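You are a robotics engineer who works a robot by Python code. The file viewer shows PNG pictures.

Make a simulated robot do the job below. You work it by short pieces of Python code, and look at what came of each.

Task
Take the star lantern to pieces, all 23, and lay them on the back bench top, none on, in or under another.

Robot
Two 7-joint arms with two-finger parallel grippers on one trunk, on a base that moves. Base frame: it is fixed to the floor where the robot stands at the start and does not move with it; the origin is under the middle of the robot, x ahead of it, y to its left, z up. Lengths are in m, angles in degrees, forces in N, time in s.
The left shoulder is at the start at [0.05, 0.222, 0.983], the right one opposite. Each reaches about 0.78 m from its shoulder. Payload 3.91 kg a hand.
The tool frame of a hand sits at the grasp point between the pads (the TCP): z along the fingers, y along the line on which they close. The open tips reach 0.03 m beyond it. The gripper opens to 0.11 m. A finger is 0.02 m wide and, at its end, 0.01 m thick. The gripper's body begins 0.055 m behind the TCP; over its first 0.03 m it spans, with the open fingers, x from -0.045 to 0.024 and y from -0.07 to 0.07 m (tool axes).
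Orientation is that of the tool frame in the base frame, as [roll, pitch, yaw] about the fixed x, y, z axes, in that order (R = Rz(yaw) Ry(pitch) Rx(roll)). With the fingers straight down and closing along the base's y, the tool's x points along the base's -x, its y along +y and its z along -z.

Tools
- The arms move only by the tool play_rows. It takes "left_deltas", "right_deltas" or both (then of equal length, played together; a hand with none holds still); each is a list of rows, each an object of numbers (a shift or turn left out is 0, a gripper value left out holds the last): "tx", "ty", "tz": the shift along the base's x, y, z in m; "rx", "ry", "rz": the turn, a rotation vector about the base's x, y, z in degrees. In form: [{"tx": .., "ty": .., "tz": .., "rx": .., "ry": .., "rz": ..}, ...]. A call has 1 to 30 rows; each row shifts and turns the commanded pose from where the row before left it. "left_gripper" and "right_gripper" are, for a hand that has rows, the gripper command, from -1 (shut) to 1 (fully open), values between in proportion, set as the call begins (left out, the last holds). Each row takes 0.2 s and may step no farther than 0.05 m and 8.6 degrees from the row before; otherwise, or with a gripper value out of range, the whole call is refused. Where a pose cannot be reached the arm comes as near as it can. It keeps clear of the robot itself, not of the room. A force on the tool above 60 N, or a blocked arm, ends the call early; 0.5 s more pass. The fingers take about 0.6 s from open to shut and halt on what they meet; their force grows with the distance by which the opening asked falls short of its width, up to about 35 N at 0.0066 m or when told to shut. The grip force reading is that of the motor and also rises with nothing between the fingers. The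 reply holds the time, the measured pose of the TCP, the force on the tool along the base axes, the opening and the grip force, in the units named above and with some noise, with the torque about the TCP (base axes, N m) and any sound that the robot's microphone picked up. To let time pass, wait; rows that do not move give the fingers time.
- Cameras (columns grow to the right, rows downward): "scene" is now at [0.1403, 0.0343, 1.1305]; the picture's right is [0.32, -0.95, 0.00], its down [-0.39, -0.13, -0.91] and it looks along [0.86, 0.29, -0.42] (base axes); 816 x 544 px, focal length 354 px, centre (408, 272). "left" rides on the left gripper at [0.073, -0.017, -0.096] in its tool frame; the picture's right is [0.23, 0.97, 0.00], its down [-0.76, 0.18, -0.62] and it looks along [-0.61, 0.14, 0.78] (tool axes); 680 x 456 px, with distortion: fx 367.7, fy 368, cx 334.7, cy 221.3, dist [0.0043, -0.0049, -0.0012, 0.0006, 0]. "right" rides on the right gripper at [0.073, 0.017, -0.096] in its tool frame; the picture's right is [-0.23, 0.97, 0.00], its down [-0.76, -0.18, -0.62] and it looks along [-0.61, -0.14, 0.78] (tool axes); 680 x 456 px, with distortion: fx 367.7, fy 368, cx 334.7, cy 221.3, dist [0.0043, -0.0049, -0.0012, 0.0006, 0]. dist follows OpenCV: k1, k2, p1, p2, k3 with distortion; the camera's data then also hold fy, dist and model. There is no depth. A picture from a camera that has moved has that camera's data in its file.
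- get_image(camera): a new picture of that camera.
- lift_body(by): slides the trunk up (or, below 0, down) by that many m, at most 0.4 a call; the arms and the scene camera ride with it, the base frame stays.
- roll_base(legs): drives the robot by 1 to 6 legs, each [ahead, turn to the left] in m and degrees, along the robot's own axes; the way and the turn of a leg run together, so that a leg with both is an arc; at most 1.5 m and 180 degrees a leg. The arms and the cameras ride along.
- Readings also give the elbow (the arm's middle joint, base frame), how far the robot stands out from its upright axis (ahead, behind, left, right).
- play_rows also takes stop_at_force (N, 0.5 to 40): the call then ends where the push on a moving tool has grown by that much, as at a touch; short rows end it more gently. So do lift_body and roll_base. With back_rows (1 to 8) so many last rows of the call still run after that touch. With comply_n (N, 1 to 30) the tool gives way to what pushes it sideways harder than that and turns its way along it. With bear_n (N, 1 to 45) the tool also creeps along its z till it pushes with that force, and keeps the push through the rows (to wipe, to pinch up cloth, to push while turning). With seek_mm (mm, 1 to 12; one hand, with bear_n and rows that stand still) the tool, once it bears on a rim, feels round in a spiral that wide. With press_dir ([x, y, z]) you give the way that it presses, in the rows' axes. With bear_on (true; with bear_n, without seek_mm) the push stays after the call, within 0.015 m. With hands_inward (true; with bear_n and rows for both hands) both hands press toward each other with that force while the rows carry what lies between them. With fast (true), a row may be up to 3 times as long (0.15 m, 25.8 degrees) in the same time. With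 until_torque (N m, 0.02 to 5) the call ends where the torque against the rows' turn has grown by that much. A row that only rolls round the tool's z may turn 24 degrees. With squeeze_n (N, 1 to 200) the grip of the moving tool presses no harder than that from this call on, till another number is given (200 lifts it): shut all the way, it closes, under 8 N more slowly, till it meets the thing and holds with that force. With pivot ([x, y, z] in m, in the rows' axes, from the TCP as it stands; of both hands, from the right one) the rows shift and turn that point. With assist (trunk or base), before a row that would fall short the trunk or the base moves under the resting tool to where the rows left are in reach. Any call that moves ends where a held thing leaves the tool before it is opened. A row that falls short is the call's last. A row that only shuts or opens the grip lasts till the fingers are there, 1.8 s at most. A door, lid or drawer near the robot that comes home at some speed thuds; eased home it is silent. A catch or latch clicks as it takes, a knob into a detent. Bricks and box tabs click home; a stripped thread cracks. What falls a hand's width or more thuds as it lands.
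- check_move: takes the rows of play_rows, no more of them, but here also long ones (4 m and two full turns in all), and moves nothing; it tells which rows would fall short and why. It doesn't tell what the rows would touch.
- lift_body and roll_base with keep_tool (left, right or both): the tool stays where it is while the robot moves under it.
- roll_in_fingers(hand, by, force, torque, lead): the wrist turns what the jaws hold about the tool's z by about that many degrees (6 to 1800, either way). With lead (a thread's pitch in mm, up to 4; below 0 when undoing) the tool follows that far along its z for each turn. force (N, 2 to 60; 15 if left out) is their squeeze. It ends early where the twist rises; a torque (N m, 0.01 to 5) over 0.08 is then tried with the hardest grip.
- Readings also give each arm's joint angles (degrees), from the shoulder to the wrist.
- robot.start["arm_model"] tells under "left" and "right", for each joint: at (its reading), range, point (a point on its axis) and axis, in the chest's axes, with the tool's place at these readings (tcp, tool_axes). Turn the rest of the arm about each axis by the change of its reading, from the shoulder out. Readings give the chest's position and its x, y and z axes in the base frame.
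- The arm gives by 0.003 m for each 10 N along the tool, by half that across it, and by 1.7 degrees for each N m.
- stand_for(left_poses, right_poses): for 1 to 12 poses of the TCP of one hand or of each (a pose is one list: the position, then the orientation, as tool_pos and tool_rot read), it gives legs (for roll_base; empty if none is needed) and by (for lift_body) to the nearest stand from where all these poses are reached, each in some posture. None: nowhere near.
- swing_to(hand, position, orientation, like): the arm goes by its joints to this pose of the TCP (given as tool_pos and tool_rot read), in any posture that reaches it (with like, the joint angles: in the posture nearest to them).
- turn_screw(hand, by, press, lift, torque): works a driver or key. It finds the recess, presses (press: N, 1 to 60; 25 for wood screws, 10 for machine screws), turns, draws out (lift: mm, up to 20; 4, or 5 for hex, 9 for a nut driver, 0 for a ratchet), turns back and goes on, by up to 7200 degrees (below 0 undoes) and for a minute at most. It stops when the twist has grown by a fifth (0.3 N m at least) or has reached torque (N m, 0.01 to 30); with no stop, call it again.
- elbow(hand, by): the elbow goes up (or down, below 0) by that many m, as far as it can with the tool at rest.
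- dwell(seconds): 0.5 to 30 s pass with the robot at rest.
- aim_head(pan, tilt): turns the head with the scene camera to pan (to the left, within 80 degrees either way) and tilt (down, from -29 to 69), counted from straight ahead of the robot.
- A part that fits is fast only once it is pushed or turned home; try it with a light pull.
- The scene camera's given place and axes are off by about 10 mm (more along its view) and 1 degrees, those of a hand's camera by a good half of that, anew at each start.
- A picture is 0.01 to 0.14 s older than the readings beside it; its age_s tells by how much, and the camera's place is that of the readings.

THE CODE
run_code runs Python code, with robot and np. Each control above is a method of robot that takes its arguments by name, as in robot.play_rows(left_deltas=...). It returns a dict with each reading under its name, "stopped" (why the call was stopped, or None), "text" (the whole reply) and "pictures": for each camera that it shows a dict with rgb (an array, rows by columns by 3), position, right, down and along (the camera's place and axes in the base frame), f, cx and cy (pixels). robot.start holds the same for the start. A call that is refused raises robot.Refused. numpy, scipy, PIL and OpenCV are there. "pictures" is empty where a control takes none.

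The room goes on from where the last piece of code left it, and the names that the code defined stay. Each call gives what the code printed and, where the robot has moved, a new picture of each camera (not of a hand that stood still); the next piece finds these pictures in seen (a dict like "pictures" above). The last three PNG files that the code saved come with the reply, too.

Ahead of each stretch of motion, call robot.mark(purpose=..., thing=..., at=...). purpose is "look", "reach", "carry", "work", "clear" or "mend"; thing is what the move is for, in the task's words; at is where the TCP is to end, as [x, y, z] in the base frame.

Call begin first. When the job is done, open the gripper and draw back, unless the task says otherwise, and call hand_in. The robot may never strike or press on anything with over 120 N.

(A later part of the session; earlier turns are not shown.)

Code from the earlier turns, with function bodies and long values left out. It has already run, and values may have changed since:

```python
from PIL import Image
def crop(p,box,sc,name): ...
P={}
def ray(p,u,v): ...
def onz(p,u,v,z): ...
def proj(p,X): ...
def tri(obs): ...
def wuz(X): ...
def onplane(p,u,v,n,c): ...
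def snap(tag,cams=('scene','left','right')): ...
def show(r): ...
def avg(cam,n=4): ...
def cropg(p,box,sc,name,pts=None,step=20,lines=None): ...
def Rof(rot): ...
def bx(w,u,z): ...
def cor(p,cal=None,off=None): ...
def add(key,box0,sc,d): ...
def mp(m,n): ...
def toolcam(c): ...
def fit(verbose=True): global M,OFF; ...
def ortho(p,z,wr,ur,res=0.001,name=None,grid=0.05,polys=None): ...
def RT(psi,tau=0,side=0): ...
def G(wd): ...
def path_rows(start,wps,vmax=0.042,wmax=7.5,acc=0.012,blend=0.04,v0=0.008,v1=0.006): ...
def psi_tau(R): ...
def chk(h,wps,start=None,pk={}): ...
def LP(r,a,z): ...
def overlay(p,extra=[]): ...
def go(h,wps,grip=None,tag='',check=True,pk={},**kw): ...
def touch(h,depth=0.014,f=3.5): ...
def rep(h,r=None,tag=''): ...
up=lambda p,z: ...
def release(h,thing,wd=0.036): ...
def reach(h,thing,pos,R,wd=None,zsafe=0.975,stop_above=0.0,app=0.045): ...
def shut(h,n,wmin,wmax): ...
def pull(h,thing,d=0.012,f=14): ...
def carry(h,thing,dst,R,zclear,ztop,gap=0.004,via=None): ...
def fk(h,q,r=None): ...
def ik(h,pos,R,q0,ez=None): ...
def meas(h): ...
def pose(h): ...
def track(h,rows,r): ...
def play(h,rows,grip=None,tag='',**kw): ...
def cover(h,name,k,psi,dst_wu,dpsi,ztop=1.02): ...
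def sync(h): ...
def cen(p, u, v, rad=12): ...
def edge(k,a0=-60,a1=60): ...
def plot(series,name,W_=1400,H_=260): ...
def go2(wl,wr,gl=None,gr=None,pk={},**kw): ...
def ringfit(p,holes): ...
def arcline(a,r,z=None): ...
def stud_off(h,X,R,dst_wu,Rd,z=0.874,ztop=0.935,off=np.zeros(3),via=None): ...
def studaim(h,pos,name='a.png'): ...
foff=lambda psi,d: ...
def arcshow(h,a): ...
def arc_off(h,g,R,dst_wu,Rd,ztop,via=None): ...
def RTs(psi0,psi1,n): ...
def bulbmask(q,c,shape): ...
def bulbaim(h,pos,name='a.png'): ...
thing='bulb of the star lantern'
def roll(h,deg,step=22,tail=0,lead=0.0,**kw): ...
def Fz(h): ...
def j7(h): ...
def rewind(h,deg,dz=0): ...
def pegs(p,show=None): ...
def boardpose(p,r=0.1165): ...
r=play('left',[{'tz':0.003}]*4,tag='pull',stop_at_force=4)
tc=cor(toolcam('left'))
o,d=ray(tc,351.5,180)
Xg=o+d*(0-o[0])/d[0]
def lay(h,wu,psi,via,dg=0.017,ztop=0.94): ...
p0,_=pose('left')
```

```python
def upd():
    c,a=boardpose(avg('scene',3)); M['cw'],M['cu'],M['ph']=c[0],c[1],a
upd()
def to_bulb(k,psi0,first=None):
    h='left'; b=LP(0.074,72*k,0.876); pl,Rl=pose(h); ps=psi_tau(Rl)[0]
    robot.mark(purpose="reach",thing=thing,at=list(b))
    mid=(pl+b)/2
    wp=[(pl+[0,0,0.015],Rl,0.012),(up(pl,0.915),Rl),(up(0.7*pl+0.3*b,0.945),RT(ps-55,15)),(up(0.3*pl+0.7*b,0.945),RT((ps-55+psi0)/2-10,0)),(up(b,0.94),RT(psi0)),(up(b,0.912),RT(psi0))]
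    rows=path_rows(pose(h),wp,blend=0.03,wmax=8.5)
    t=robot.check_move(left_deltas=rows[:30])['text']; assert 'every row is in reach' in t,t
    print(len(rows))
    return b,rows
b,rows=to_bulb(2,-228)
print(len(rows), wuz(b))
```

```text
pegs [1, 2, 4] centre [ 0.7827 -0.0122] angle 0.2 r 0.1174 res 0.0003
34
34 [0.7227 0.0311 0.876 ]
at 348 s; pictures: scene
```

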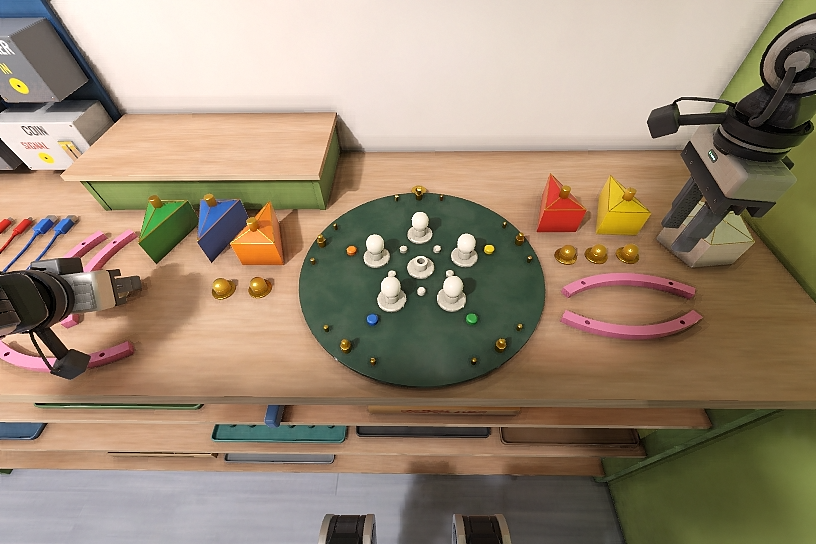

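```python
def to_bulb(k,psi0):
    h='left'; b=LP(0.074,72*k,0.876); pl,Rl=pose(h); ps=psi_tau(Rl)[0]
    robot.mark(purpose="reach",thing=thing,at=list(b))
    d=psi0-ps
    wp=[(pl+[0,0,0.014],Rl,0.010),(up(pl,0.915),Rl),(up(0.72*pl+0.28*b,0.945),RT(ps+0.2*d,15)),(up(0.35*pl+0.65*b,0.945),RT(ps+0.6*d,0)),(up(b,0.94),RT(psi0)),(up(b,0.912),RT(psi0))]
    go(h,wp,grip=G(0.040),tag='reach',pk=dict(blend=0.03,wmax=14),fast=True)
    return b
b=to_bulb(2,-234)
c=bulbaim('left',b)
```

```text
reach l t 353.7 [0.7241 0.0304 0.9117] [126.0, 0.2, -0.0] F [0.1, 0.1, 0.0] w 0.0401 gf 0.2 elb [0.64 0.3  1.08] j567 [78.0, -95.5, -157.6]  
aim [-0.0019  0.0007  0.    ] score 0.937
at 354 s; pictures: scene, left, a.png
```

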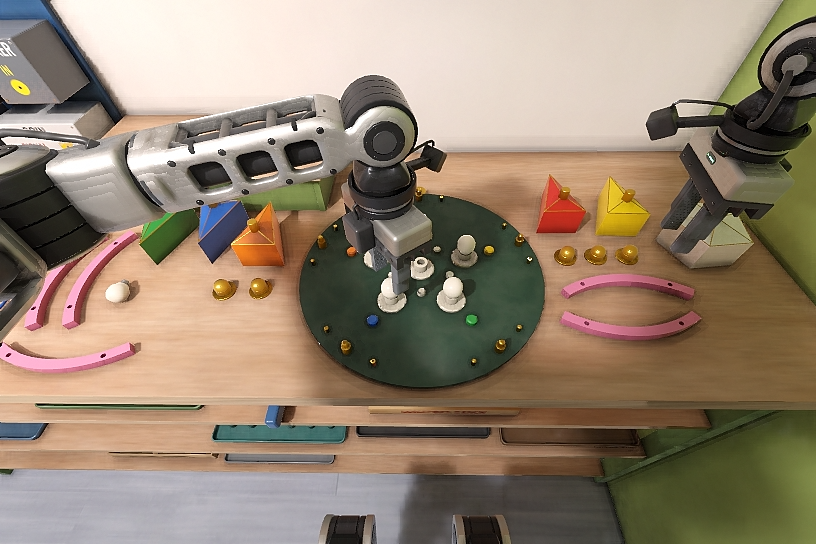

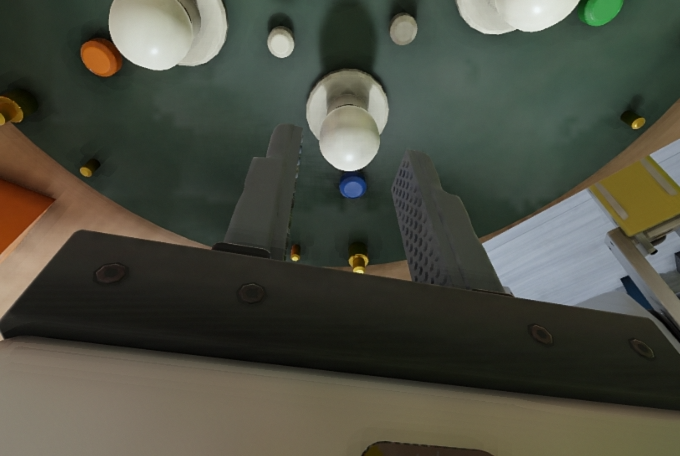

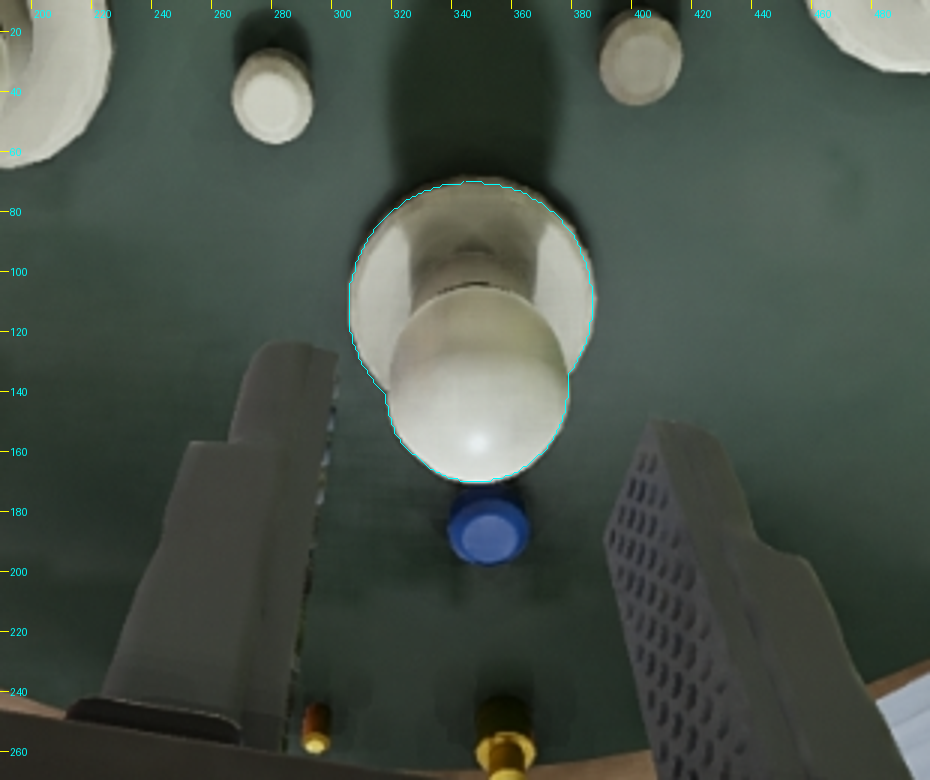

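```python
def loosen(b,c,psi0):
    g=up((c+b)/2,0.8765)
    go('left',[(g,RT(psi0),0.02)],tag='down')
    shut('left',25,0.022,0.032)
    robot.mark(purpose="work",thing=thing,at=list(g+[0,0,0.006]))
    r=play('left',[{'rz':4,'tz':-0.001},{'rz':5},{'rz':6},{'rz':7},{'rz':8}],tag='loosen'); print('   M',r['left_moment'])
    cc,a=boardpose(avg('scene',2)); 
    assert abs(a-M['ph'])<np.radians(4) and abs(r['left_moment'][2])<0.09
loosen(b,c,-234)
```

```text
down l t 354.7 [0.7215 0.0304 0.8774] [126.0, 0.2, -0.0] F [-0.8, -0.1, 0.6] w 0.0401 gf 0.1 elb [0.63 0.3  1.06] j567 [74.5, -92.2, -158.1]  
shut l t 355.5 [0.7219 0.0307 0.8775] [126.1, 0.0, 0.2] F [-1.2, 2.6, 0.9] w 0.025 gf 20.8 elb [0.63 0.3  1.06] j567 [74.5, -92.0, -158.2]  
loosen l t 356.9 [0.7215 0.0305 0.8777] [156.0, 0.1, 0.2] F [-3.9, 0.3, 5.5] w 0.0249 gf 21.1 elb [0.63 0.31 1.05] j567 [72.7, -94.0, -128.9]  
   M [-0.03, 0.0, -0.01]
code76:16: RuntimeWarning: invalid value encountered in scalar divide
  x=X-X.mean(0); y=Y-Y.mean(0); a=np.arctan2((y[:,0]*x[:,1]-y[:,1]*x[:,0]).sum(),(x*y).sum()); sc=np.sqrt((x**2).sum()/(y**2).sum())
pegs [2] centre [nan nan] angle 0.0 r nan res nan
at 357 s; pictures: scene, left
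```

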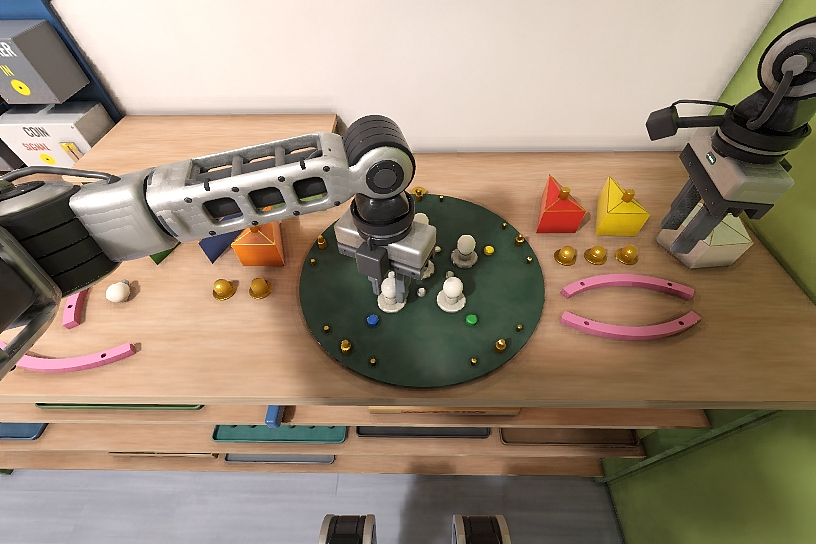

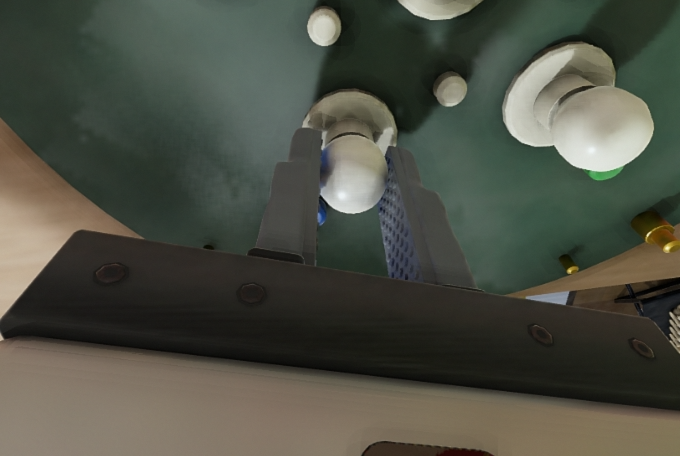

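```python
def unscrew(done=30):
    h='left'
    d=min(305,(162-j7(h))*1.015); roll(h,d,step=23,lead=0.0018+0.001*360/d,fast=True); done+=d
    rest=1112-done
    for i in range(3):
        assert abs(Fz(h))<7,'force'
        d=rest/3
        play(h,[{}],grip=G(0.035),tag='open'); roll(h,-d,step=24)
        shut(h,20,0.022,0.032)
        roll(h,d,step=23,lead=0.0018,fast=True)
    r=play(h,[{'tz':0.003}]*4,tag='pull',stop_at_force=3.5)
    return r
r=unscrew()
```

```text
roll l t 359.9 [0.7241 0.0335 0.8795] [91.5, -0.1, 0.1] F [-1.9, 2.0, 3.7] w 0.0249 gf 21.6 elb [0.61 0.29 1.  ] j567 [62.1, -105.7, 162.0]  
    M [-0.07, 0.06, -0.01] meanF None
open l t 360.9 [0.7241 0.0335 0.8795] [91.6, -0.1, 0.1] F [-0.3, 0.4, -1.2] w 0.035 gf 0.1 elb [0.61 0.29 1.  ] j567 [62.1, -105.7, 162.2]  
roll l t 363.5 [0.7228 0.0308 0.8778] [-171.1, -0.2, -0.3] F [-0.3, -0.2, -0.5] w 0.035 gf 0.1 elb [0.64 0.31 1.08] j567 [78.1, -88.6, -94.2]  
    M [-0.01, -0.01, -0.01] meanF None
shut l t 364.5 [0.7229 0.0305 0.878 ] [-171.1, -0.2, -0.3] F [0.5, -0.6, -0.3] w 0.0252 gf 19.8 elb [0.64 0.31 1.08] j567 [78.0, -88.6, -94.2]  
roll l t 367.3 [0.7215 0.0332 0.8807] [91.3, -0.1, -0.1] F [-1.2, 0.3, 2.2] w 0.0251 gf 20.2 elb [0.61 0.29 1.  ] j567 [62.2, -105.4, 162.2]  
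    M [0.0, 0.0, -0.03] meanF None
open l t 367.9 [0.7214 0.0312 0.8794] [91.5, -0.0, -0.1] F [0.3, 1.0, 0.1] w 0.0353 gf 0.0 elb [0.62 0.29 1.  ] j567 [62.1, -105.3, 162.4]  
roll l t 370.5 [0.7221 0.0316 0.8789] [-171.1, -0.0, -0.1] F [-0.3, -0.4, 0.0] w 0.0353 gf 0.0 elb [0.64 0.31 1.08] j567 [78.4, -88.4, -94.2]  
    M [0.04, 0.02, -0.03] meanF None
shut l t 371.5 [0.7221 0.032  0.8789] [-171.2, 0.0, -0.2] F [0.1, -0.9, -1.2] w 0.0248 gf 20.2 elb [0.64 0.31 1.08] j567 [78.4, -88.5, -94.3]  
roll l t 374.3 [0.7234 0.031  0.8818] [91.0, 0.0, -0.2] F [-0.9, -0.6, 3.0] w 0.0248 gf 20.2 elb [0.62 0.29 1.  ] j567 [62.0, -105.8, 161.9]  
    M [-0.01, 0.01, -0.02] meanF None
open l t 374.9 [0.723  0.0321 0.8796] [91.3, 0.1, -0.1] F [0.0, 0.3, -0.9] w 0.0349 gf 0.0 elb [0.62 0.29 1.  ] j567 [61.9, -105.7, 161.9]  
roll l t 377.6 [0.7228 0.0321 0.8797] [-171.5, 0.0, 0.1] F [0.1, 0.1, 0.4] w 0.0349 gf 0.0 elb [0.64 0.31 1.09] j567 [79.1, -87.7, -94.4]  
    M [-0.01, -0.02, -0.04] meanF None
shut l t 378.5 [0.7228 0.032  0.8798] [-171.1, -0.1, 0.1] F [-0.1, -0.1, -0.3] w 0.0252 gf 20.8 elb [0.64 0.31 1.09] j567 [79.1, -87.7, -94.1]  
roll l t 381.4 [0.7213 0.0321 0.8822] [91.1, -0.2, 0.1] F [-0.4, -1.0, -0.8] w 0.0252 gf 20.7 elb [0.62 0.29 1.  ] j567 [63.6, -104.8, 162.3]  
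    M [-0.04, -0.03, 0.0] meanF None
pull l t 382.5 [0.7225 0.0313 0.8951] [91.1, -0.2, 0.1] F [-0.1, -0.3, -0.3] w 0.0252 gf 19.9 elb [0.62 0.29 1.01] j567 [64.7, -106.3, 162.8]
at 383 s; pictures: scene, left
```

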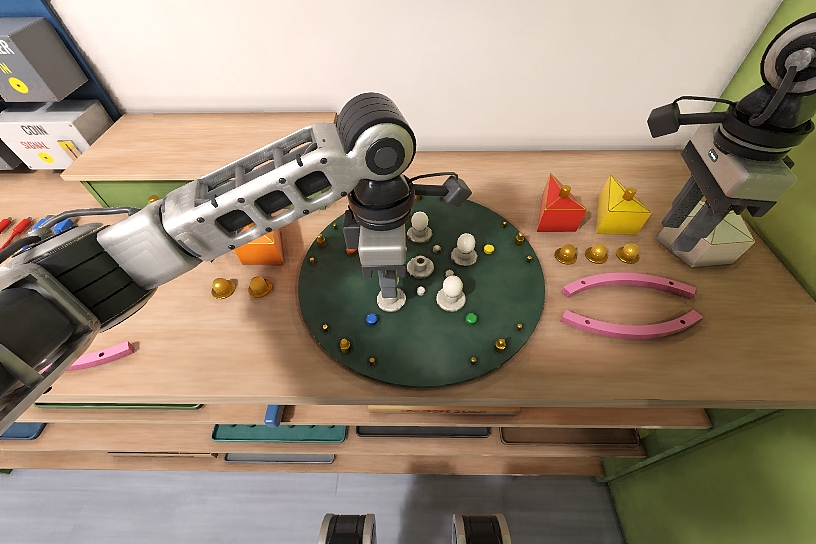

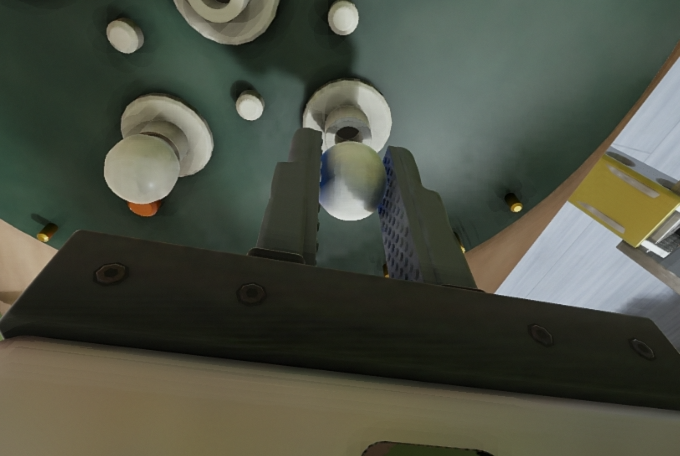

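```python
p=dict(P['f_scene']); p=avg('scene',1)
print('first bulb',wuz(onz(cor(p),117.5,292.5,0.832)),wuz(onz(cor(p),128,284,0.823)))
def carry_bulb(wu,psi):
    p0,Rp=pose('left'); ps=psi_tau(Rp)[0]; R=RT(psi,45); t=bx(*wu,0.846)
    via=[(up(p0,0.93),Rp),(up(0.45*p0+0.55*t,0.935),RT((ps+psi)/2-8,20))]
    lay('left',wu,psi,via,dg=0.015,ztop=0.94)
carry_bulb((0.745,0.383),5)
```

```text
first bulb [0.7326 0.4386 0.832 ] [0.7553 0.4402 0.823 ]
carry l t 386.6 [0.734  0.3809 0.8552] [5.0, 45.1, -0.1] F [0.1, 0.6, 0.0] w 0.0252 gf 19.5 elb [0.39 0.52 1.12] j567 [20.6, -40.4, 77.2]  
touch l t 388.1 [0.7346 0.381  0.8507] [5.0, 45.2, -0.1] F [-0.5, 0.2, 1.0] w 0.0252 gf 19.7 elb [0.39 0.52 1.12] j567 [19.2, -40.0, 78.4] STOP stopped in row 5 (left hand): the force on the tool changed by as much
at 388 s; pictures: scene, left
```

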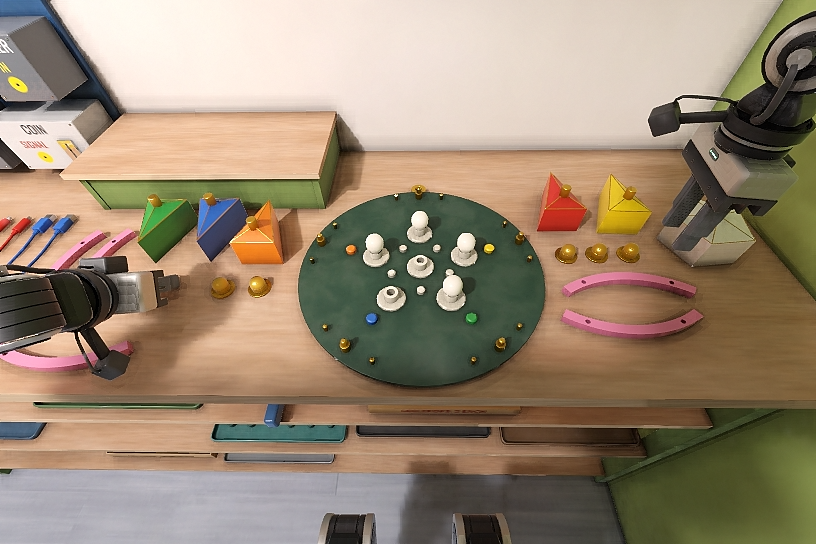

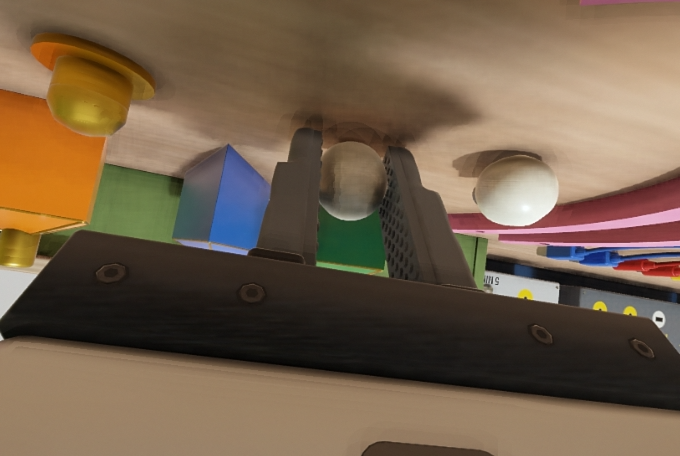

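```python
def let_settle():
    p0,_=pose('left'); robot.mark(purpose="clear",thing=thing,at=list(p0+[0,0,0.06]))
    play('left',[{},{},{},{}],grip=G(0.031),tag='open')
def upd():
    c,a=boardpose(avg('scene',3)); assert np.isfinite(c).all(); M['cw'],M['cu'],M['ph']=c[0],c[1],a
let_settle(); upd()
b=to_bulb(1,-218)
c=bulbaim('left',b)
```

```text
open l t 389.3 [0.7337 0.3824 0.8509] [5.0, 45.2, -0.1] F [-0.2, 0.2, -0.9] w 0.0308 gf 0.1 elb [0.39 0.52 1.12] j567 [19.3, -39.9, 78.2]  
pegs [1, 2, 4] centre [ 0.7824 -0.0116] angle 0.2 r 0.1173 res 0.0006
reach l t 394.1 [0.8042 0.0591 0.9121] [142.1, 0.1, 0.2] F [1.2, 0.5, 0.3] w 0.04 gf 0.0 elb [0.65 0.3  1.12] j567 [87.7, -86.7, -157.5]  
aim [-0.0013  0.0005  0.    ] score 0.943
at 394 s; pictures: scene, left, a.png
```

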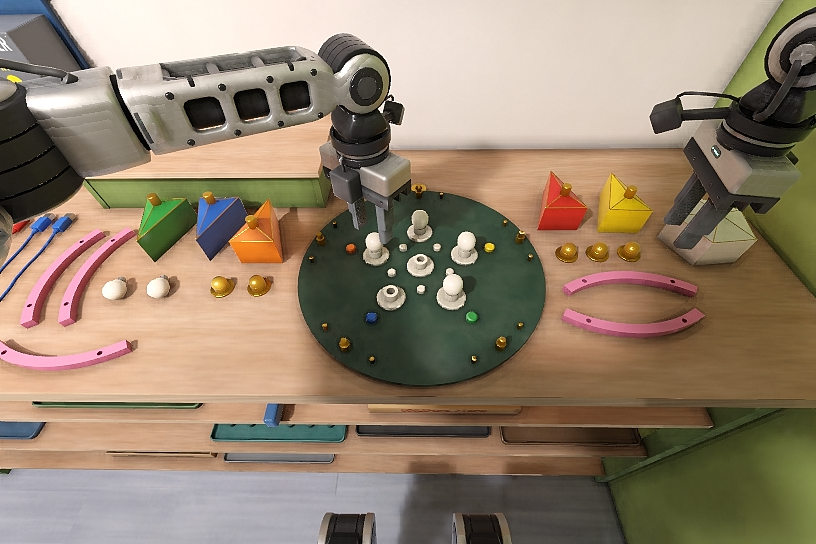

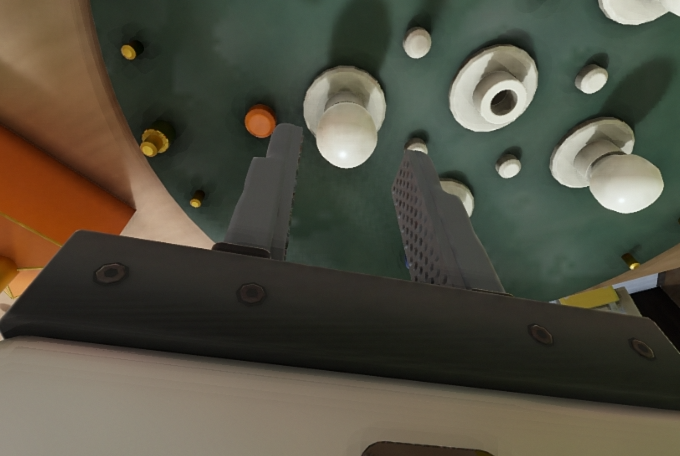

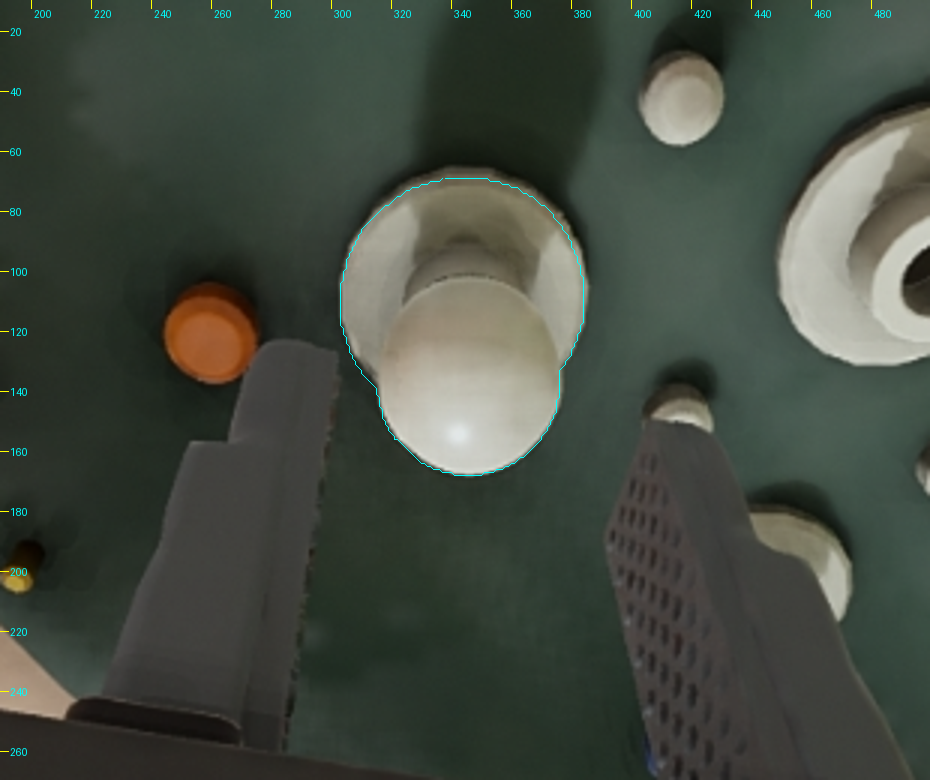

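```python
def loosen(b,c,psi0):
    g=up((c+b)/2,0.8765)
    go('left',[(g,RT(psi0),0.02)],tag='down')
    shut('left',25,0.022,0.032)
    robot.mark(purpose="work",thing=thing,at=list(g+[0,0,0.006]))
    r=play('left',[{'rz':4,'tz':-0.001},{'rz':5},{'rz':6},{'rz':7},{'rz':8}],tag='loosen'); print('   M',r['left_moment'])
    o=pegs(avg('scene',2)); e=[np.linalg.norm(v-wuz(LP(0.1175,72*k,0))[:2]) for k,v in o.items()]; print('peg shift',np.round(e,4))
    assert (not e or np.median(e)<0.008) and abs(r['left_moment'][2])<0.09
loosen(b,c,-218)
r=unscrew(); assert not r['stopped']
carry_bulb((0.678,0.35),0)
```

```text
down l t 395.2 [0.8052 0.0582 0.8755] [142.2, 0.2, 0.2] F [0.4, -0.8, 0.3] w 0.04 gf 0.0 elb [0.64 0.3  1.1 ] j567 [84.5, -82.9, -158.1]  
shut l t 396.3 [0.804  0.0576 0.8757] [141.8, 0.0, 0.2] F [0.5, -0.5, -0.1] w 0.0249 gf 20.7 elb [0.65 0.3  1.1 ] j567 [84.5, -83.0, -158.5]  
loosen l t 397.7 [0.804  0.0576 0.8759] [171.9, 0.0, 0.2] F [0.0, 0.6, 4.8] w 0.0249 gf 20.9 elb [0.64 0.3  1.1 ] j567 [83.7, -83.2, -128.4]  
   M [0.02, 0.05, -0.02]
peg shift [0.003  0.0006 0.0012]
roll l t 400.7 [0.8061 0.0598 0.8782] [106.8, 0.1, 0.0] F [-0.9, 0.2, 1.8] w 0.0249 gf 21.1 elb [0.64 0.29 1.06] j567 [71.9, -93.0, 164.6]  
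    M [0.01, 0.03, -0.01] meanF None
open l t 401.2 [0.8048 0.0578 0.8761] [107.0, -0.0, 0.1] F [-0.1, -0.1, 0.0] w 0.0349 gf 0.0 elb [0.64 0.29 1.06] j567 [71.8, -92.9, 164.6]  
roll l t 403.8 [0.8049 0.058  0.8762] [-156.0, 0.0, -0.1] F [0.2, 0.7, 0.1] w 0.0349 gf 0.1 elb [0.64 0.3  1.1 ] j567 [82.0, -84.6, -96.3]  
    M [-0.02, 0.01, -0.03] meanF None
shut l t 404.8 [0.8048 0.0581 0.8764] [-156.0, 0.0, -0.1] F [0.2, -0.2, -0.1] w 0.0253 gf 20.3 elb [0.64 0.3  1.1 ] j567 [82.0, -84.7, -96.3]  
roll l t 407.6 [0.8058 0.0588 0.8794] [106.7, 0.1, -0.0] F [-2.0, 2.6, 2.1] w 0.0253 gf 19.8 elb [0.64 0.29 1.06] j567 [72.5, -92.8, 164.6]  
    M [0.0, 0.02, 0.02] meanF None
open l t 408.2 [0.8056 0.058  0.8777] [106.9, -0.1, -0.0] F [-0.2, 0.0, 0.9] w 0.0349 gf 0.0 elb [0.64 0.29 1.06] j567 [72.4, -92.7, 164.8]  
roll l t 410.9 [0.8069 0.0574 0.8794] [-155.9, -0.2, -0.2] F [1.2, 0.5, -0.1] w 0.0349 gf 0.1 elb [0.64 0.3  1.1 ] j567 [82.5, -84.5, -96.3]  
    M [0.02, 0.04, 0.01] meanF None
shut l t 411.8 [0.8068 0.0575 0.8795] [-155.9, -0.3, -0.1] F [0.8, 0.4, 2.9] w 0.0252 gf 20.4 elb [0.64 0.3  1.1 ] j567 [82.3, -84.4, -96.3]  
roll l t 414.8 [0.8054 0.0575 0.8801] [106.5, -0.2, 0.0] F [0.4, -1.3, 3.0] w 0.0252 gf 20.6 elb [0.64 0.29 1.07] j567 [73.4, -92.2, 164.7]  
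    M [-0.03, 0.0, -0.01] meanF None
open l t 415.4 [0.8041 0.0594 0.8803] [106.7, 0.3, -0.1] F [0.9, 0.1, 0.4] w 0.0353 gf 0.1 elb [0.64 0.29 1.06] j567 [73.1, -92.4, 165.0]  
roll l t 418.1 [0.8045 0.0589 0.8803] [-156.0, 0.1, -0.2] F [-0.4, 0.4, 0.4] w 0.0353 gf 0.1 elb [0.64 0.3  1.1 ] j567 [83.2, -84.0, -96.3]  
    M [-0.01, 0.01, 0.01] meanF None
shut l t 419.0 [0.8043 0.0592 0.8805] [-156.0, -0.0, -0.3] F [-1.1, 2.8, 0.6] w 0.025 gf 20.7 elb [0.64 0.3  1.1 ] j567 [83.2, -84.2, -96.3]  
roll l t 421.9 [0.8054 0.0579 0.881 ] [107.0, -0.1, -0.1] F [-0.3, 0.7, 2.7] w 0.025 gf 20.1 elb [0.64 0.29 1.06] j567 [72.8, -92.7, 165.1]  
    M [0.05, -0.02, 0.0] meanF None
pull l t 423.1 [0.8053 0.0584 0.8921] [106.7, 0.0, -0.1] F [0.5, 0.0, 1.0] w 0.025 gf 20.7 elb [0.64 0.29 1.07] j567 [73.5, -93.9, 165.1]  
carry l t 427.8 [0.6672 0.3484 0.8558] [0.2, 45.0, 0.2] F [-0.1, -0.2, -0.3] w 0.025 gf 21.0 elb [0.35 0.52 1.13] j567 [7.1, -41.5, 83.3]  
touch l t 429.3 [0.6678 0.3494 0.8495] [0.2, 45.1, 0.2] F [0.3, -0.1, 0.6] w 0.025 gf 20.5 elb [0.36 0.52 1.14] j567 [5.5, -41.3, 84.8] STOP stopped in row 5 (left hand): the force on the tool changed by as much
at 429 s; pictures: scene, left
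```

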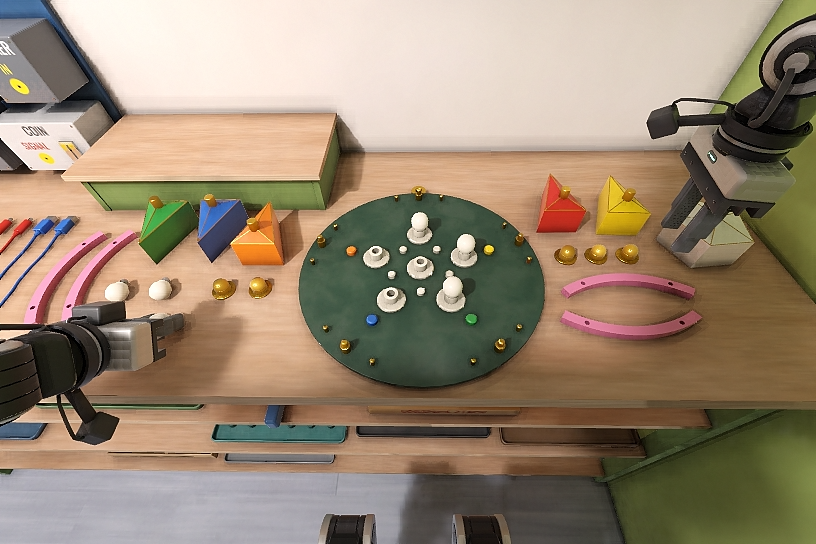

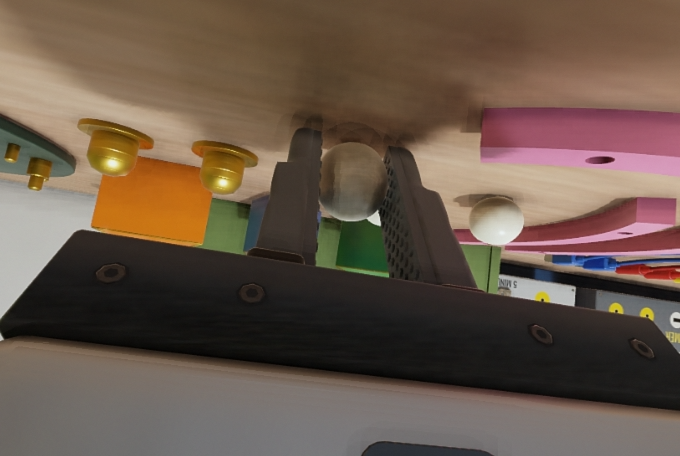

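```python
def psi_start(k):
    q,e=ik('left',LP(0.074,72*k,0.876),RT(0),np.array([90,20,-80,70,80,-88,60.]),ez=1.09); return float(-158-q[6])
print([round(psi_start(k)) for k in range(5)])
let_settle(); upd()
ps0=psi_start(0)
b=to_bulb(0,ps0)
c=bulbaim('left',b)
```

```text
[-206, -218, -235, -238, -218]
open l t 430.5 [0.6678 0.3494 0.8495] [0.2, 45.1, 0.2] F [0.5, 0.1, -0.2] w 0.0314 gf 0.1 elb [0.36 0.52 1.14] j567 [5.5, -41.3, 84.8]  
pegs [1, 2, 4] centre [ 0.7824 -0.0118] angle 0.2 r 0.1175 res 0.0006
reach l t 435.1 [ 0.8563 -0.0113  0.9126] [153.6, -0.0, -0.1] F [0.2, 0.0, 0.2] w 0.0404 gf 0.0 elb [0.65 0.19 1.12] j567 [87.2, -87.1, -157.0]  
aim [-0.0015 -0.0002  0.    ] score 0.94
at 435 s; pictures: scene, left, a.png
```

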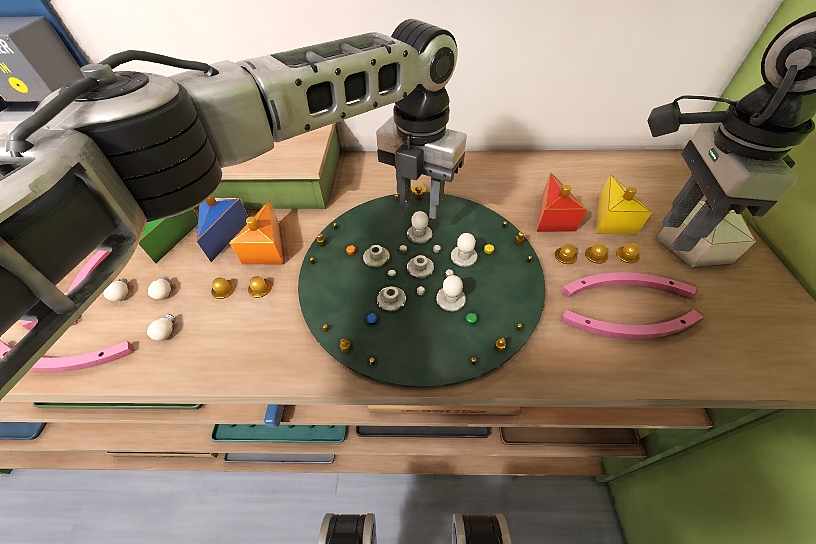

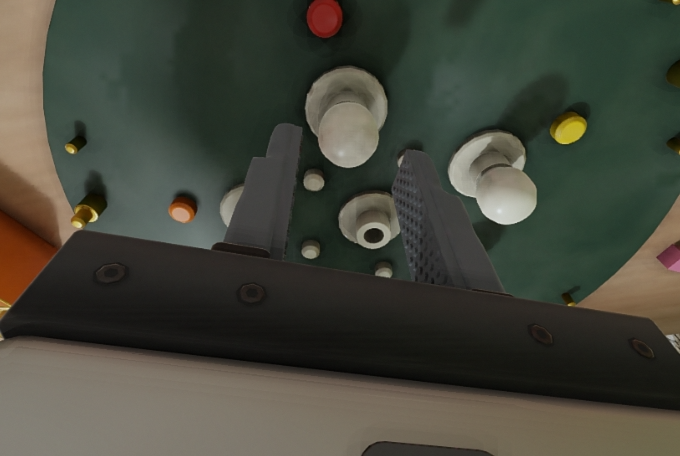

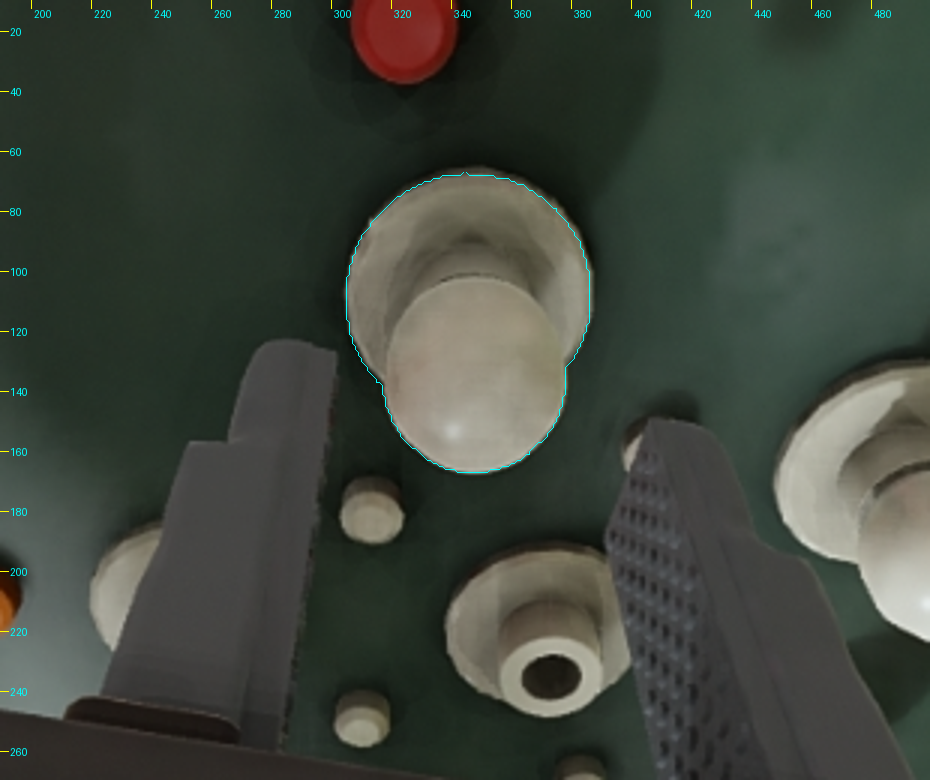

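```python
p=avg('scene',1); X=wuz(onz(cor(p),160,329,0.832)); print('last bulb',X)
loosen(b,c,ps0)
r=unscrew(); assert not r['stopped']
carry_bulb((0.678,min(0.298,X[1]-0.051)),0)
```

```text
last bulb [0.6701 0.346  0.832 ]
down l t 436.0 [ 0.856  -0.0117  0.8753] [153.7, -0.0, -0.1] F [0.9, 0.5, -0.4] w 0.0404 gf 0.1 elb [0.65 0.19 1.1 ] j567 [85.1, -83.9, -157.6]  
shut l t 437.4 [ 0.8562 -0.0112  0.8754] [153.7, -0.1, -0.1] F [2.7, 0.4, 0.6] w 0.0253 gf 20.8 elb [0.66 0.19 1.1 ] j567 [85.0, -83.9, -157.5]  
loosen l t 438.8 [ 0.856  -0.0114  0.8756] [-176.2, -0.0, 0.0] F [-0.4, -0.5, 2.2] w 0.0253 gf 21.0 elb [0.65 0.19 1.1 ] j567 [84.8, -83.8, -127.6]  
   M [0.01, -0.05, -0.03]
peg shift [0.0002 0.0012 0.0008]
roll l t 442.0 [ 0.8561 -0.01    0.8795] [117.6, 0.3, -0.1] F [-0.6, 1.3, 0.3] w 0.0253 gf 21.2 elb [0.65 0.19 1.09] j567 [76.6, -87.4, 165.4]  
    M [0.02, 0.01, -0.02] meanF None
open l t 442.5 [ 0.8551 -0.0124  0.8791] [117.7, 0.2, 0.0] F [0.8, -0.3, 1.1] w 0.035 gf 0.0 elb [0.65 0.19 1.09] j567 [76.6, -87.3, 165.5]  
roll l t 445.2 [ 0.8557 -0.0107  0.8789] [-144.8, 0.1, -0.1] F [0.7, 0.7, -0.7] w 0.035 gf 0.0 elb [0.65 0.19 1.1 ] j567 [85.1, -84.1, -96.3]  
    M [0.03, 0.04, 0.03] meanF None
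shut l t 446.1 [ 0.8557 -0.0109  0.8789] [-144.7, 0.0, -0.1] F [0.3, 0.2, 0.8] w 0.025 gf 20.2 elb [0.65 0.19 1.1 ] j567 [85.1, -84.1, -96.4]  
roll l t 449.0 [ 0.857  -0.0133  0.8811] [118.1, 0.0, -0.0] F [0.2, 0.7, 2.0] w 0.025 gf 20.4 elb [0.65 0.19 1.09] j567 [77.6, -87.2, 166.3]  
    M [0.0, 0.01, -0.05] meanF None
open l t 449.5 [ 0.8553 -0.0105  0.879 ] [117.8, 0.0, -0.0] F [0.1, -0.2, -0.1] w 0.035 gf 0.1 elb [0.65 0.19 1.09] j567 [77.5, -87.1, 165.9]  
roll l t 452.2 [ 0.855  -0.01    0.8793] [-145.0, -0.0, 0.0] F [0.6, 0.5, 0.6] w 0.035 gf 0.0 elb [0.65 0.19 1.1 ] j567 [83.0, -84.9, -96.5]  
    M [-0.04, -0.02, 0.01] meanF None
shut l t 453.1 [ 0.8564 -0.0106  0.8811] [-145.1, -0.0, 0.0] F [1.2, 0.2, -1.1] w 0.0251 gf 20.3 elb [0.65 0.19 1.1 ] j567 [83.0, -85.0, -96.6]  
roll l t 455.9 [ 0.8559 -0.0105  0.8815] [117.9, 0.2, -0.0] F [-1.4, 2.5, 2.8] w 0.0251 gf 20.3 elb [0.65 0.19 1.09] j567 [78.0, -87.8, 166.2]  
    M [0.01, 0.02, 0.0] meanF None
open l t 456.5 [ 0.8566 -0.0124  0.8814] [118.0, 0.2, -0.0] F [-0.5, 0.9, 0.3] w 0.0351 gf 0.0 elb [0.65 0.19 1.09] j567 [77.9, -87.7, 166.3]  
roll l t 459.2 [ 0.8558 -0.0118  0.8809] [-145.2, 0.0, -0.1] F [0.8, 0.0, 0.0] w 0.0351 gf 0.0 elb [0.65 0.19 1.1 ] j567 [83.0, -85.0, -96.7]  
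    M [0.01, 0.0, -0.03] meanF None
shut l t 460.2 [ 0.8558 -0.0115  0.8809] [-144.8, -0.1, -0.2] F [-1.2, 0.2, 0.5] w 0.0252 gf 20.4 elb [0.65 0.19 1.1 ] j567 [82.9, -85.1, -96.3]  
roll l t 463.1 [ 0.8562 -0.0111  0.882 ] [118.1, -0.2, -0.0] F [-0.8, -1.0, 0.2] w 0.0252 gf 20.2 elb [0.65 0.19 1.09] j567 [76.7, -87.5, 166.1]  
    M [-0.01, -0.01, 0.0] meanF None
pull l t 464.2 [ 0.8574 -0.0114  0.8941] [117.9, -0.2, -0.0] F [0.3, -0.2, -0.8] w 0.0252 gf 20.4 elb [0.65 0.19 1.09] j567 [77.0, -88.8, 166.4]  
Traceback (most recent call last):
  File "code90", line 5, in <module>
    carry_bulb((0.678,min(0.298,X[1]-0.051)),0)
    ~~~~~~~~~~^^^^^^^^^^^^^^^^^^^^^^^^^^^^^^^^^
  File "code86", line 7, in carry_bulb
    lay('left',wu,psi,via,dg=0.015,ztop=0.94)
    ~~~^^^^^^^^^^^^^^^^^^^^^^^^^^^^^^^^^^^^^^
  File "code80", line 6, in lay
    go(h,via+[(up(t,ztop-0.02),R),(t+[0,0,0.02],R),(t,R,0.018)],tag='carry',pk=dict(blend=0.03))
    ~~^^^^^^^^^^^^^^^^^^^^^^^^^^^^^^^^^^^^^^^^^^^^^^^^^^^^^^^^^^^^^^^^^^^^^^^^^^^^^^^^^^^^^^^^^^
  File "code19", line 7, in go
    assert 'every row is in reach' in t,t
           ^^^^^^^^^^^^^^^^^^^^^^^^^^^^
AssertionError: left hand would fall short: row 18, 19 (row 18: joint 4 at its end (1 is at the shoulder); short by 0.01 m and 3.0 degrees; another posture of the arm reaches the last pose; with assist the robot looks for a place from which the rows are in reach)
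at 464 s; pictures: scene, left
```

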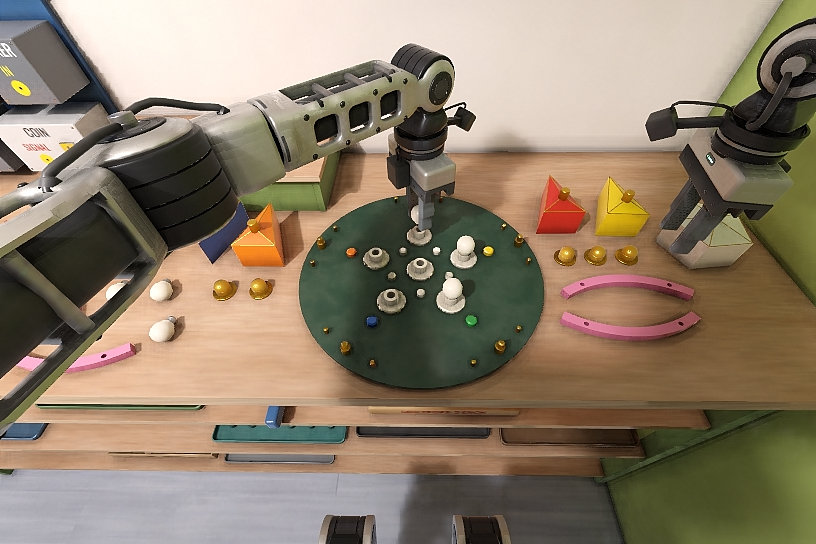

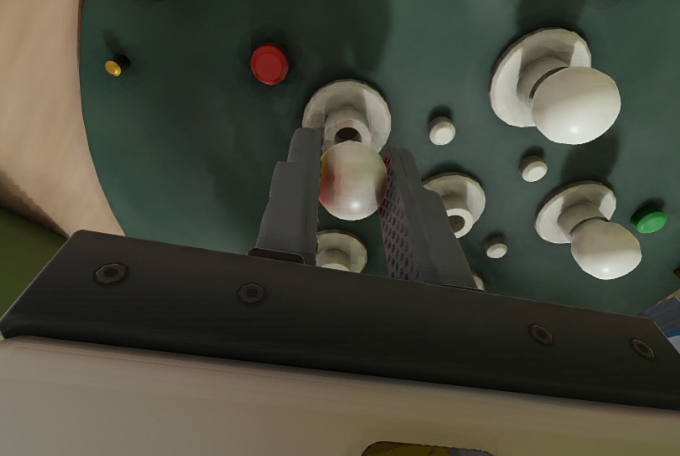

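```python
def carry_bulb(wu,psi):
    h='left'; p0,Rp=pose(h); ps=psi_tau(Rp)[0]; R=RT(psi,45); t=bx(*wu,0.845)-0.015*R[:,2]
    robot.mark(purpose="carry",thing=thing,at=list(t-[0,0,0.006]))
    wp=[(up(p0,0.93),Rp),(up(0.45*p0+0.55*t,0.935),RT((ps+psi)/2-8,10)),(up(t,0.915),RT(psi,28)),(t+[0,0,0.015],R),(t,R,0.018)]
    go(h,wp,tag='carry',pk=dict(blend=0.03))
    touch(h,0.014,2.5)
carry_bulb((0.68,0.293),-6)
```

```text
carry l t 469.2 [0.6671 0.2943 0.8539] [-6.1, 45.0, 0.2] F [0.1, 1.2, -0.3] w 0.0252 gf 20.6 elb [0.39 0.52 1.12] j567 [5.8, -46.7, 82.6]  
touch l t 470.6 [0.6683 0.295  0.8512] [-6.2, 45.1, 0.0] F [-0.1, -0.6, 0.5] w 0.0252 gf 19.6 elb [0.39 0.52 1.12] j567 [4.7, -46.5, 83.6] STOP stopped in row 5 (left hand): the force on the tool changed by as much
at 471 s; pictures: scene, left
```

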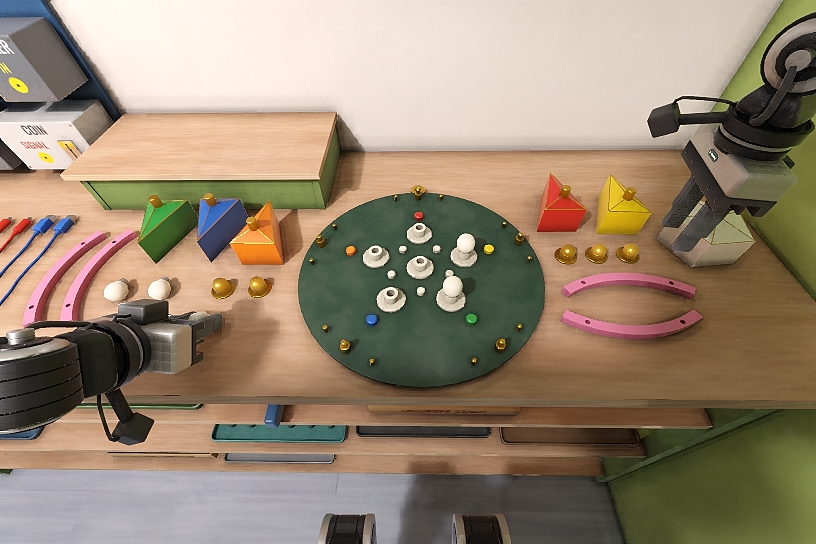

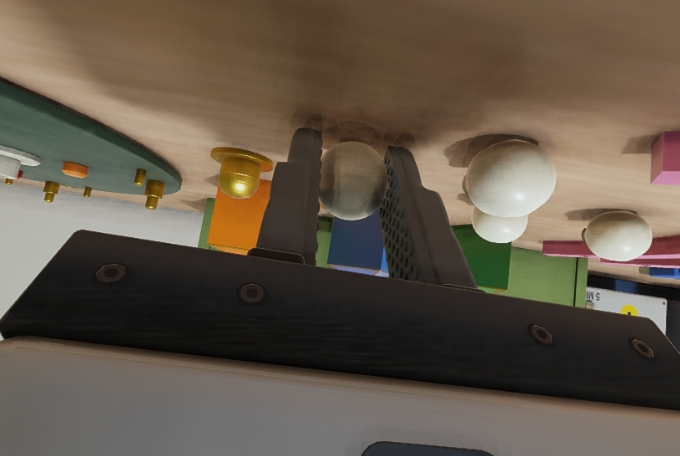

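```python
def to_bulb(k,psi0):
    h='left'; b=LP(0.074,72*k,0.876); pl,Rl=pose(h); ps=psi_tau(Rl)[0]
    robot.mark(purpose="reach",thing=thing,at=list(b))
    d=psi0-ps
    wp=[(pl+[0,0,0.016],Rl,0.010),(up(pl,0.915),RT(ps,30)),(up(0.72*pl+0.28*b,0.94),RT(ps+0.2*d,8)),(up(0.35*pl+0.65*b,0.945),RT(ps+0.6*d,0)),(up(b,0.94),RT(psi0)),(up(b,0.912),RT(psi0))]
    go(h,wp,grip=G(0.040),tag='reach',pk=dict(blend=0.03,wmax=14),fast=True)
    return b
let_settle(); upd()
ps0=psi_start(4)
b=to_bulb(4,ps0)
c=bulbaim('left',b)
```

```text
open l t 471.8 [0.6683 0.295  0.8512] [-6.2, 45.1, 0.0] F [0.6, -0.7, 0.1] w 0.0313 gf 0.1 elb [0.39 0.52 1.12] j567 [4.7, -46.5, 83.6]  
pegs [0, 1, 2, 4] centre [ 0.7819 -0.0115] angle 0.3 r 0.1176 res 0.0006
reach l t 476.4 [ 0.8051 -0.0804  0.9109] [142.0, 0.0, 0.1] F [0.2, -0.4, -0.4] w 0.0404 gf 0.0 elb [0.65 0.16 1.12] j567 [87.2, -86.7, -157.1]  
aim [-0.0012  0.0004  0.    ] score 0.946
at 476 s; pictures: scene, left, a.png
```

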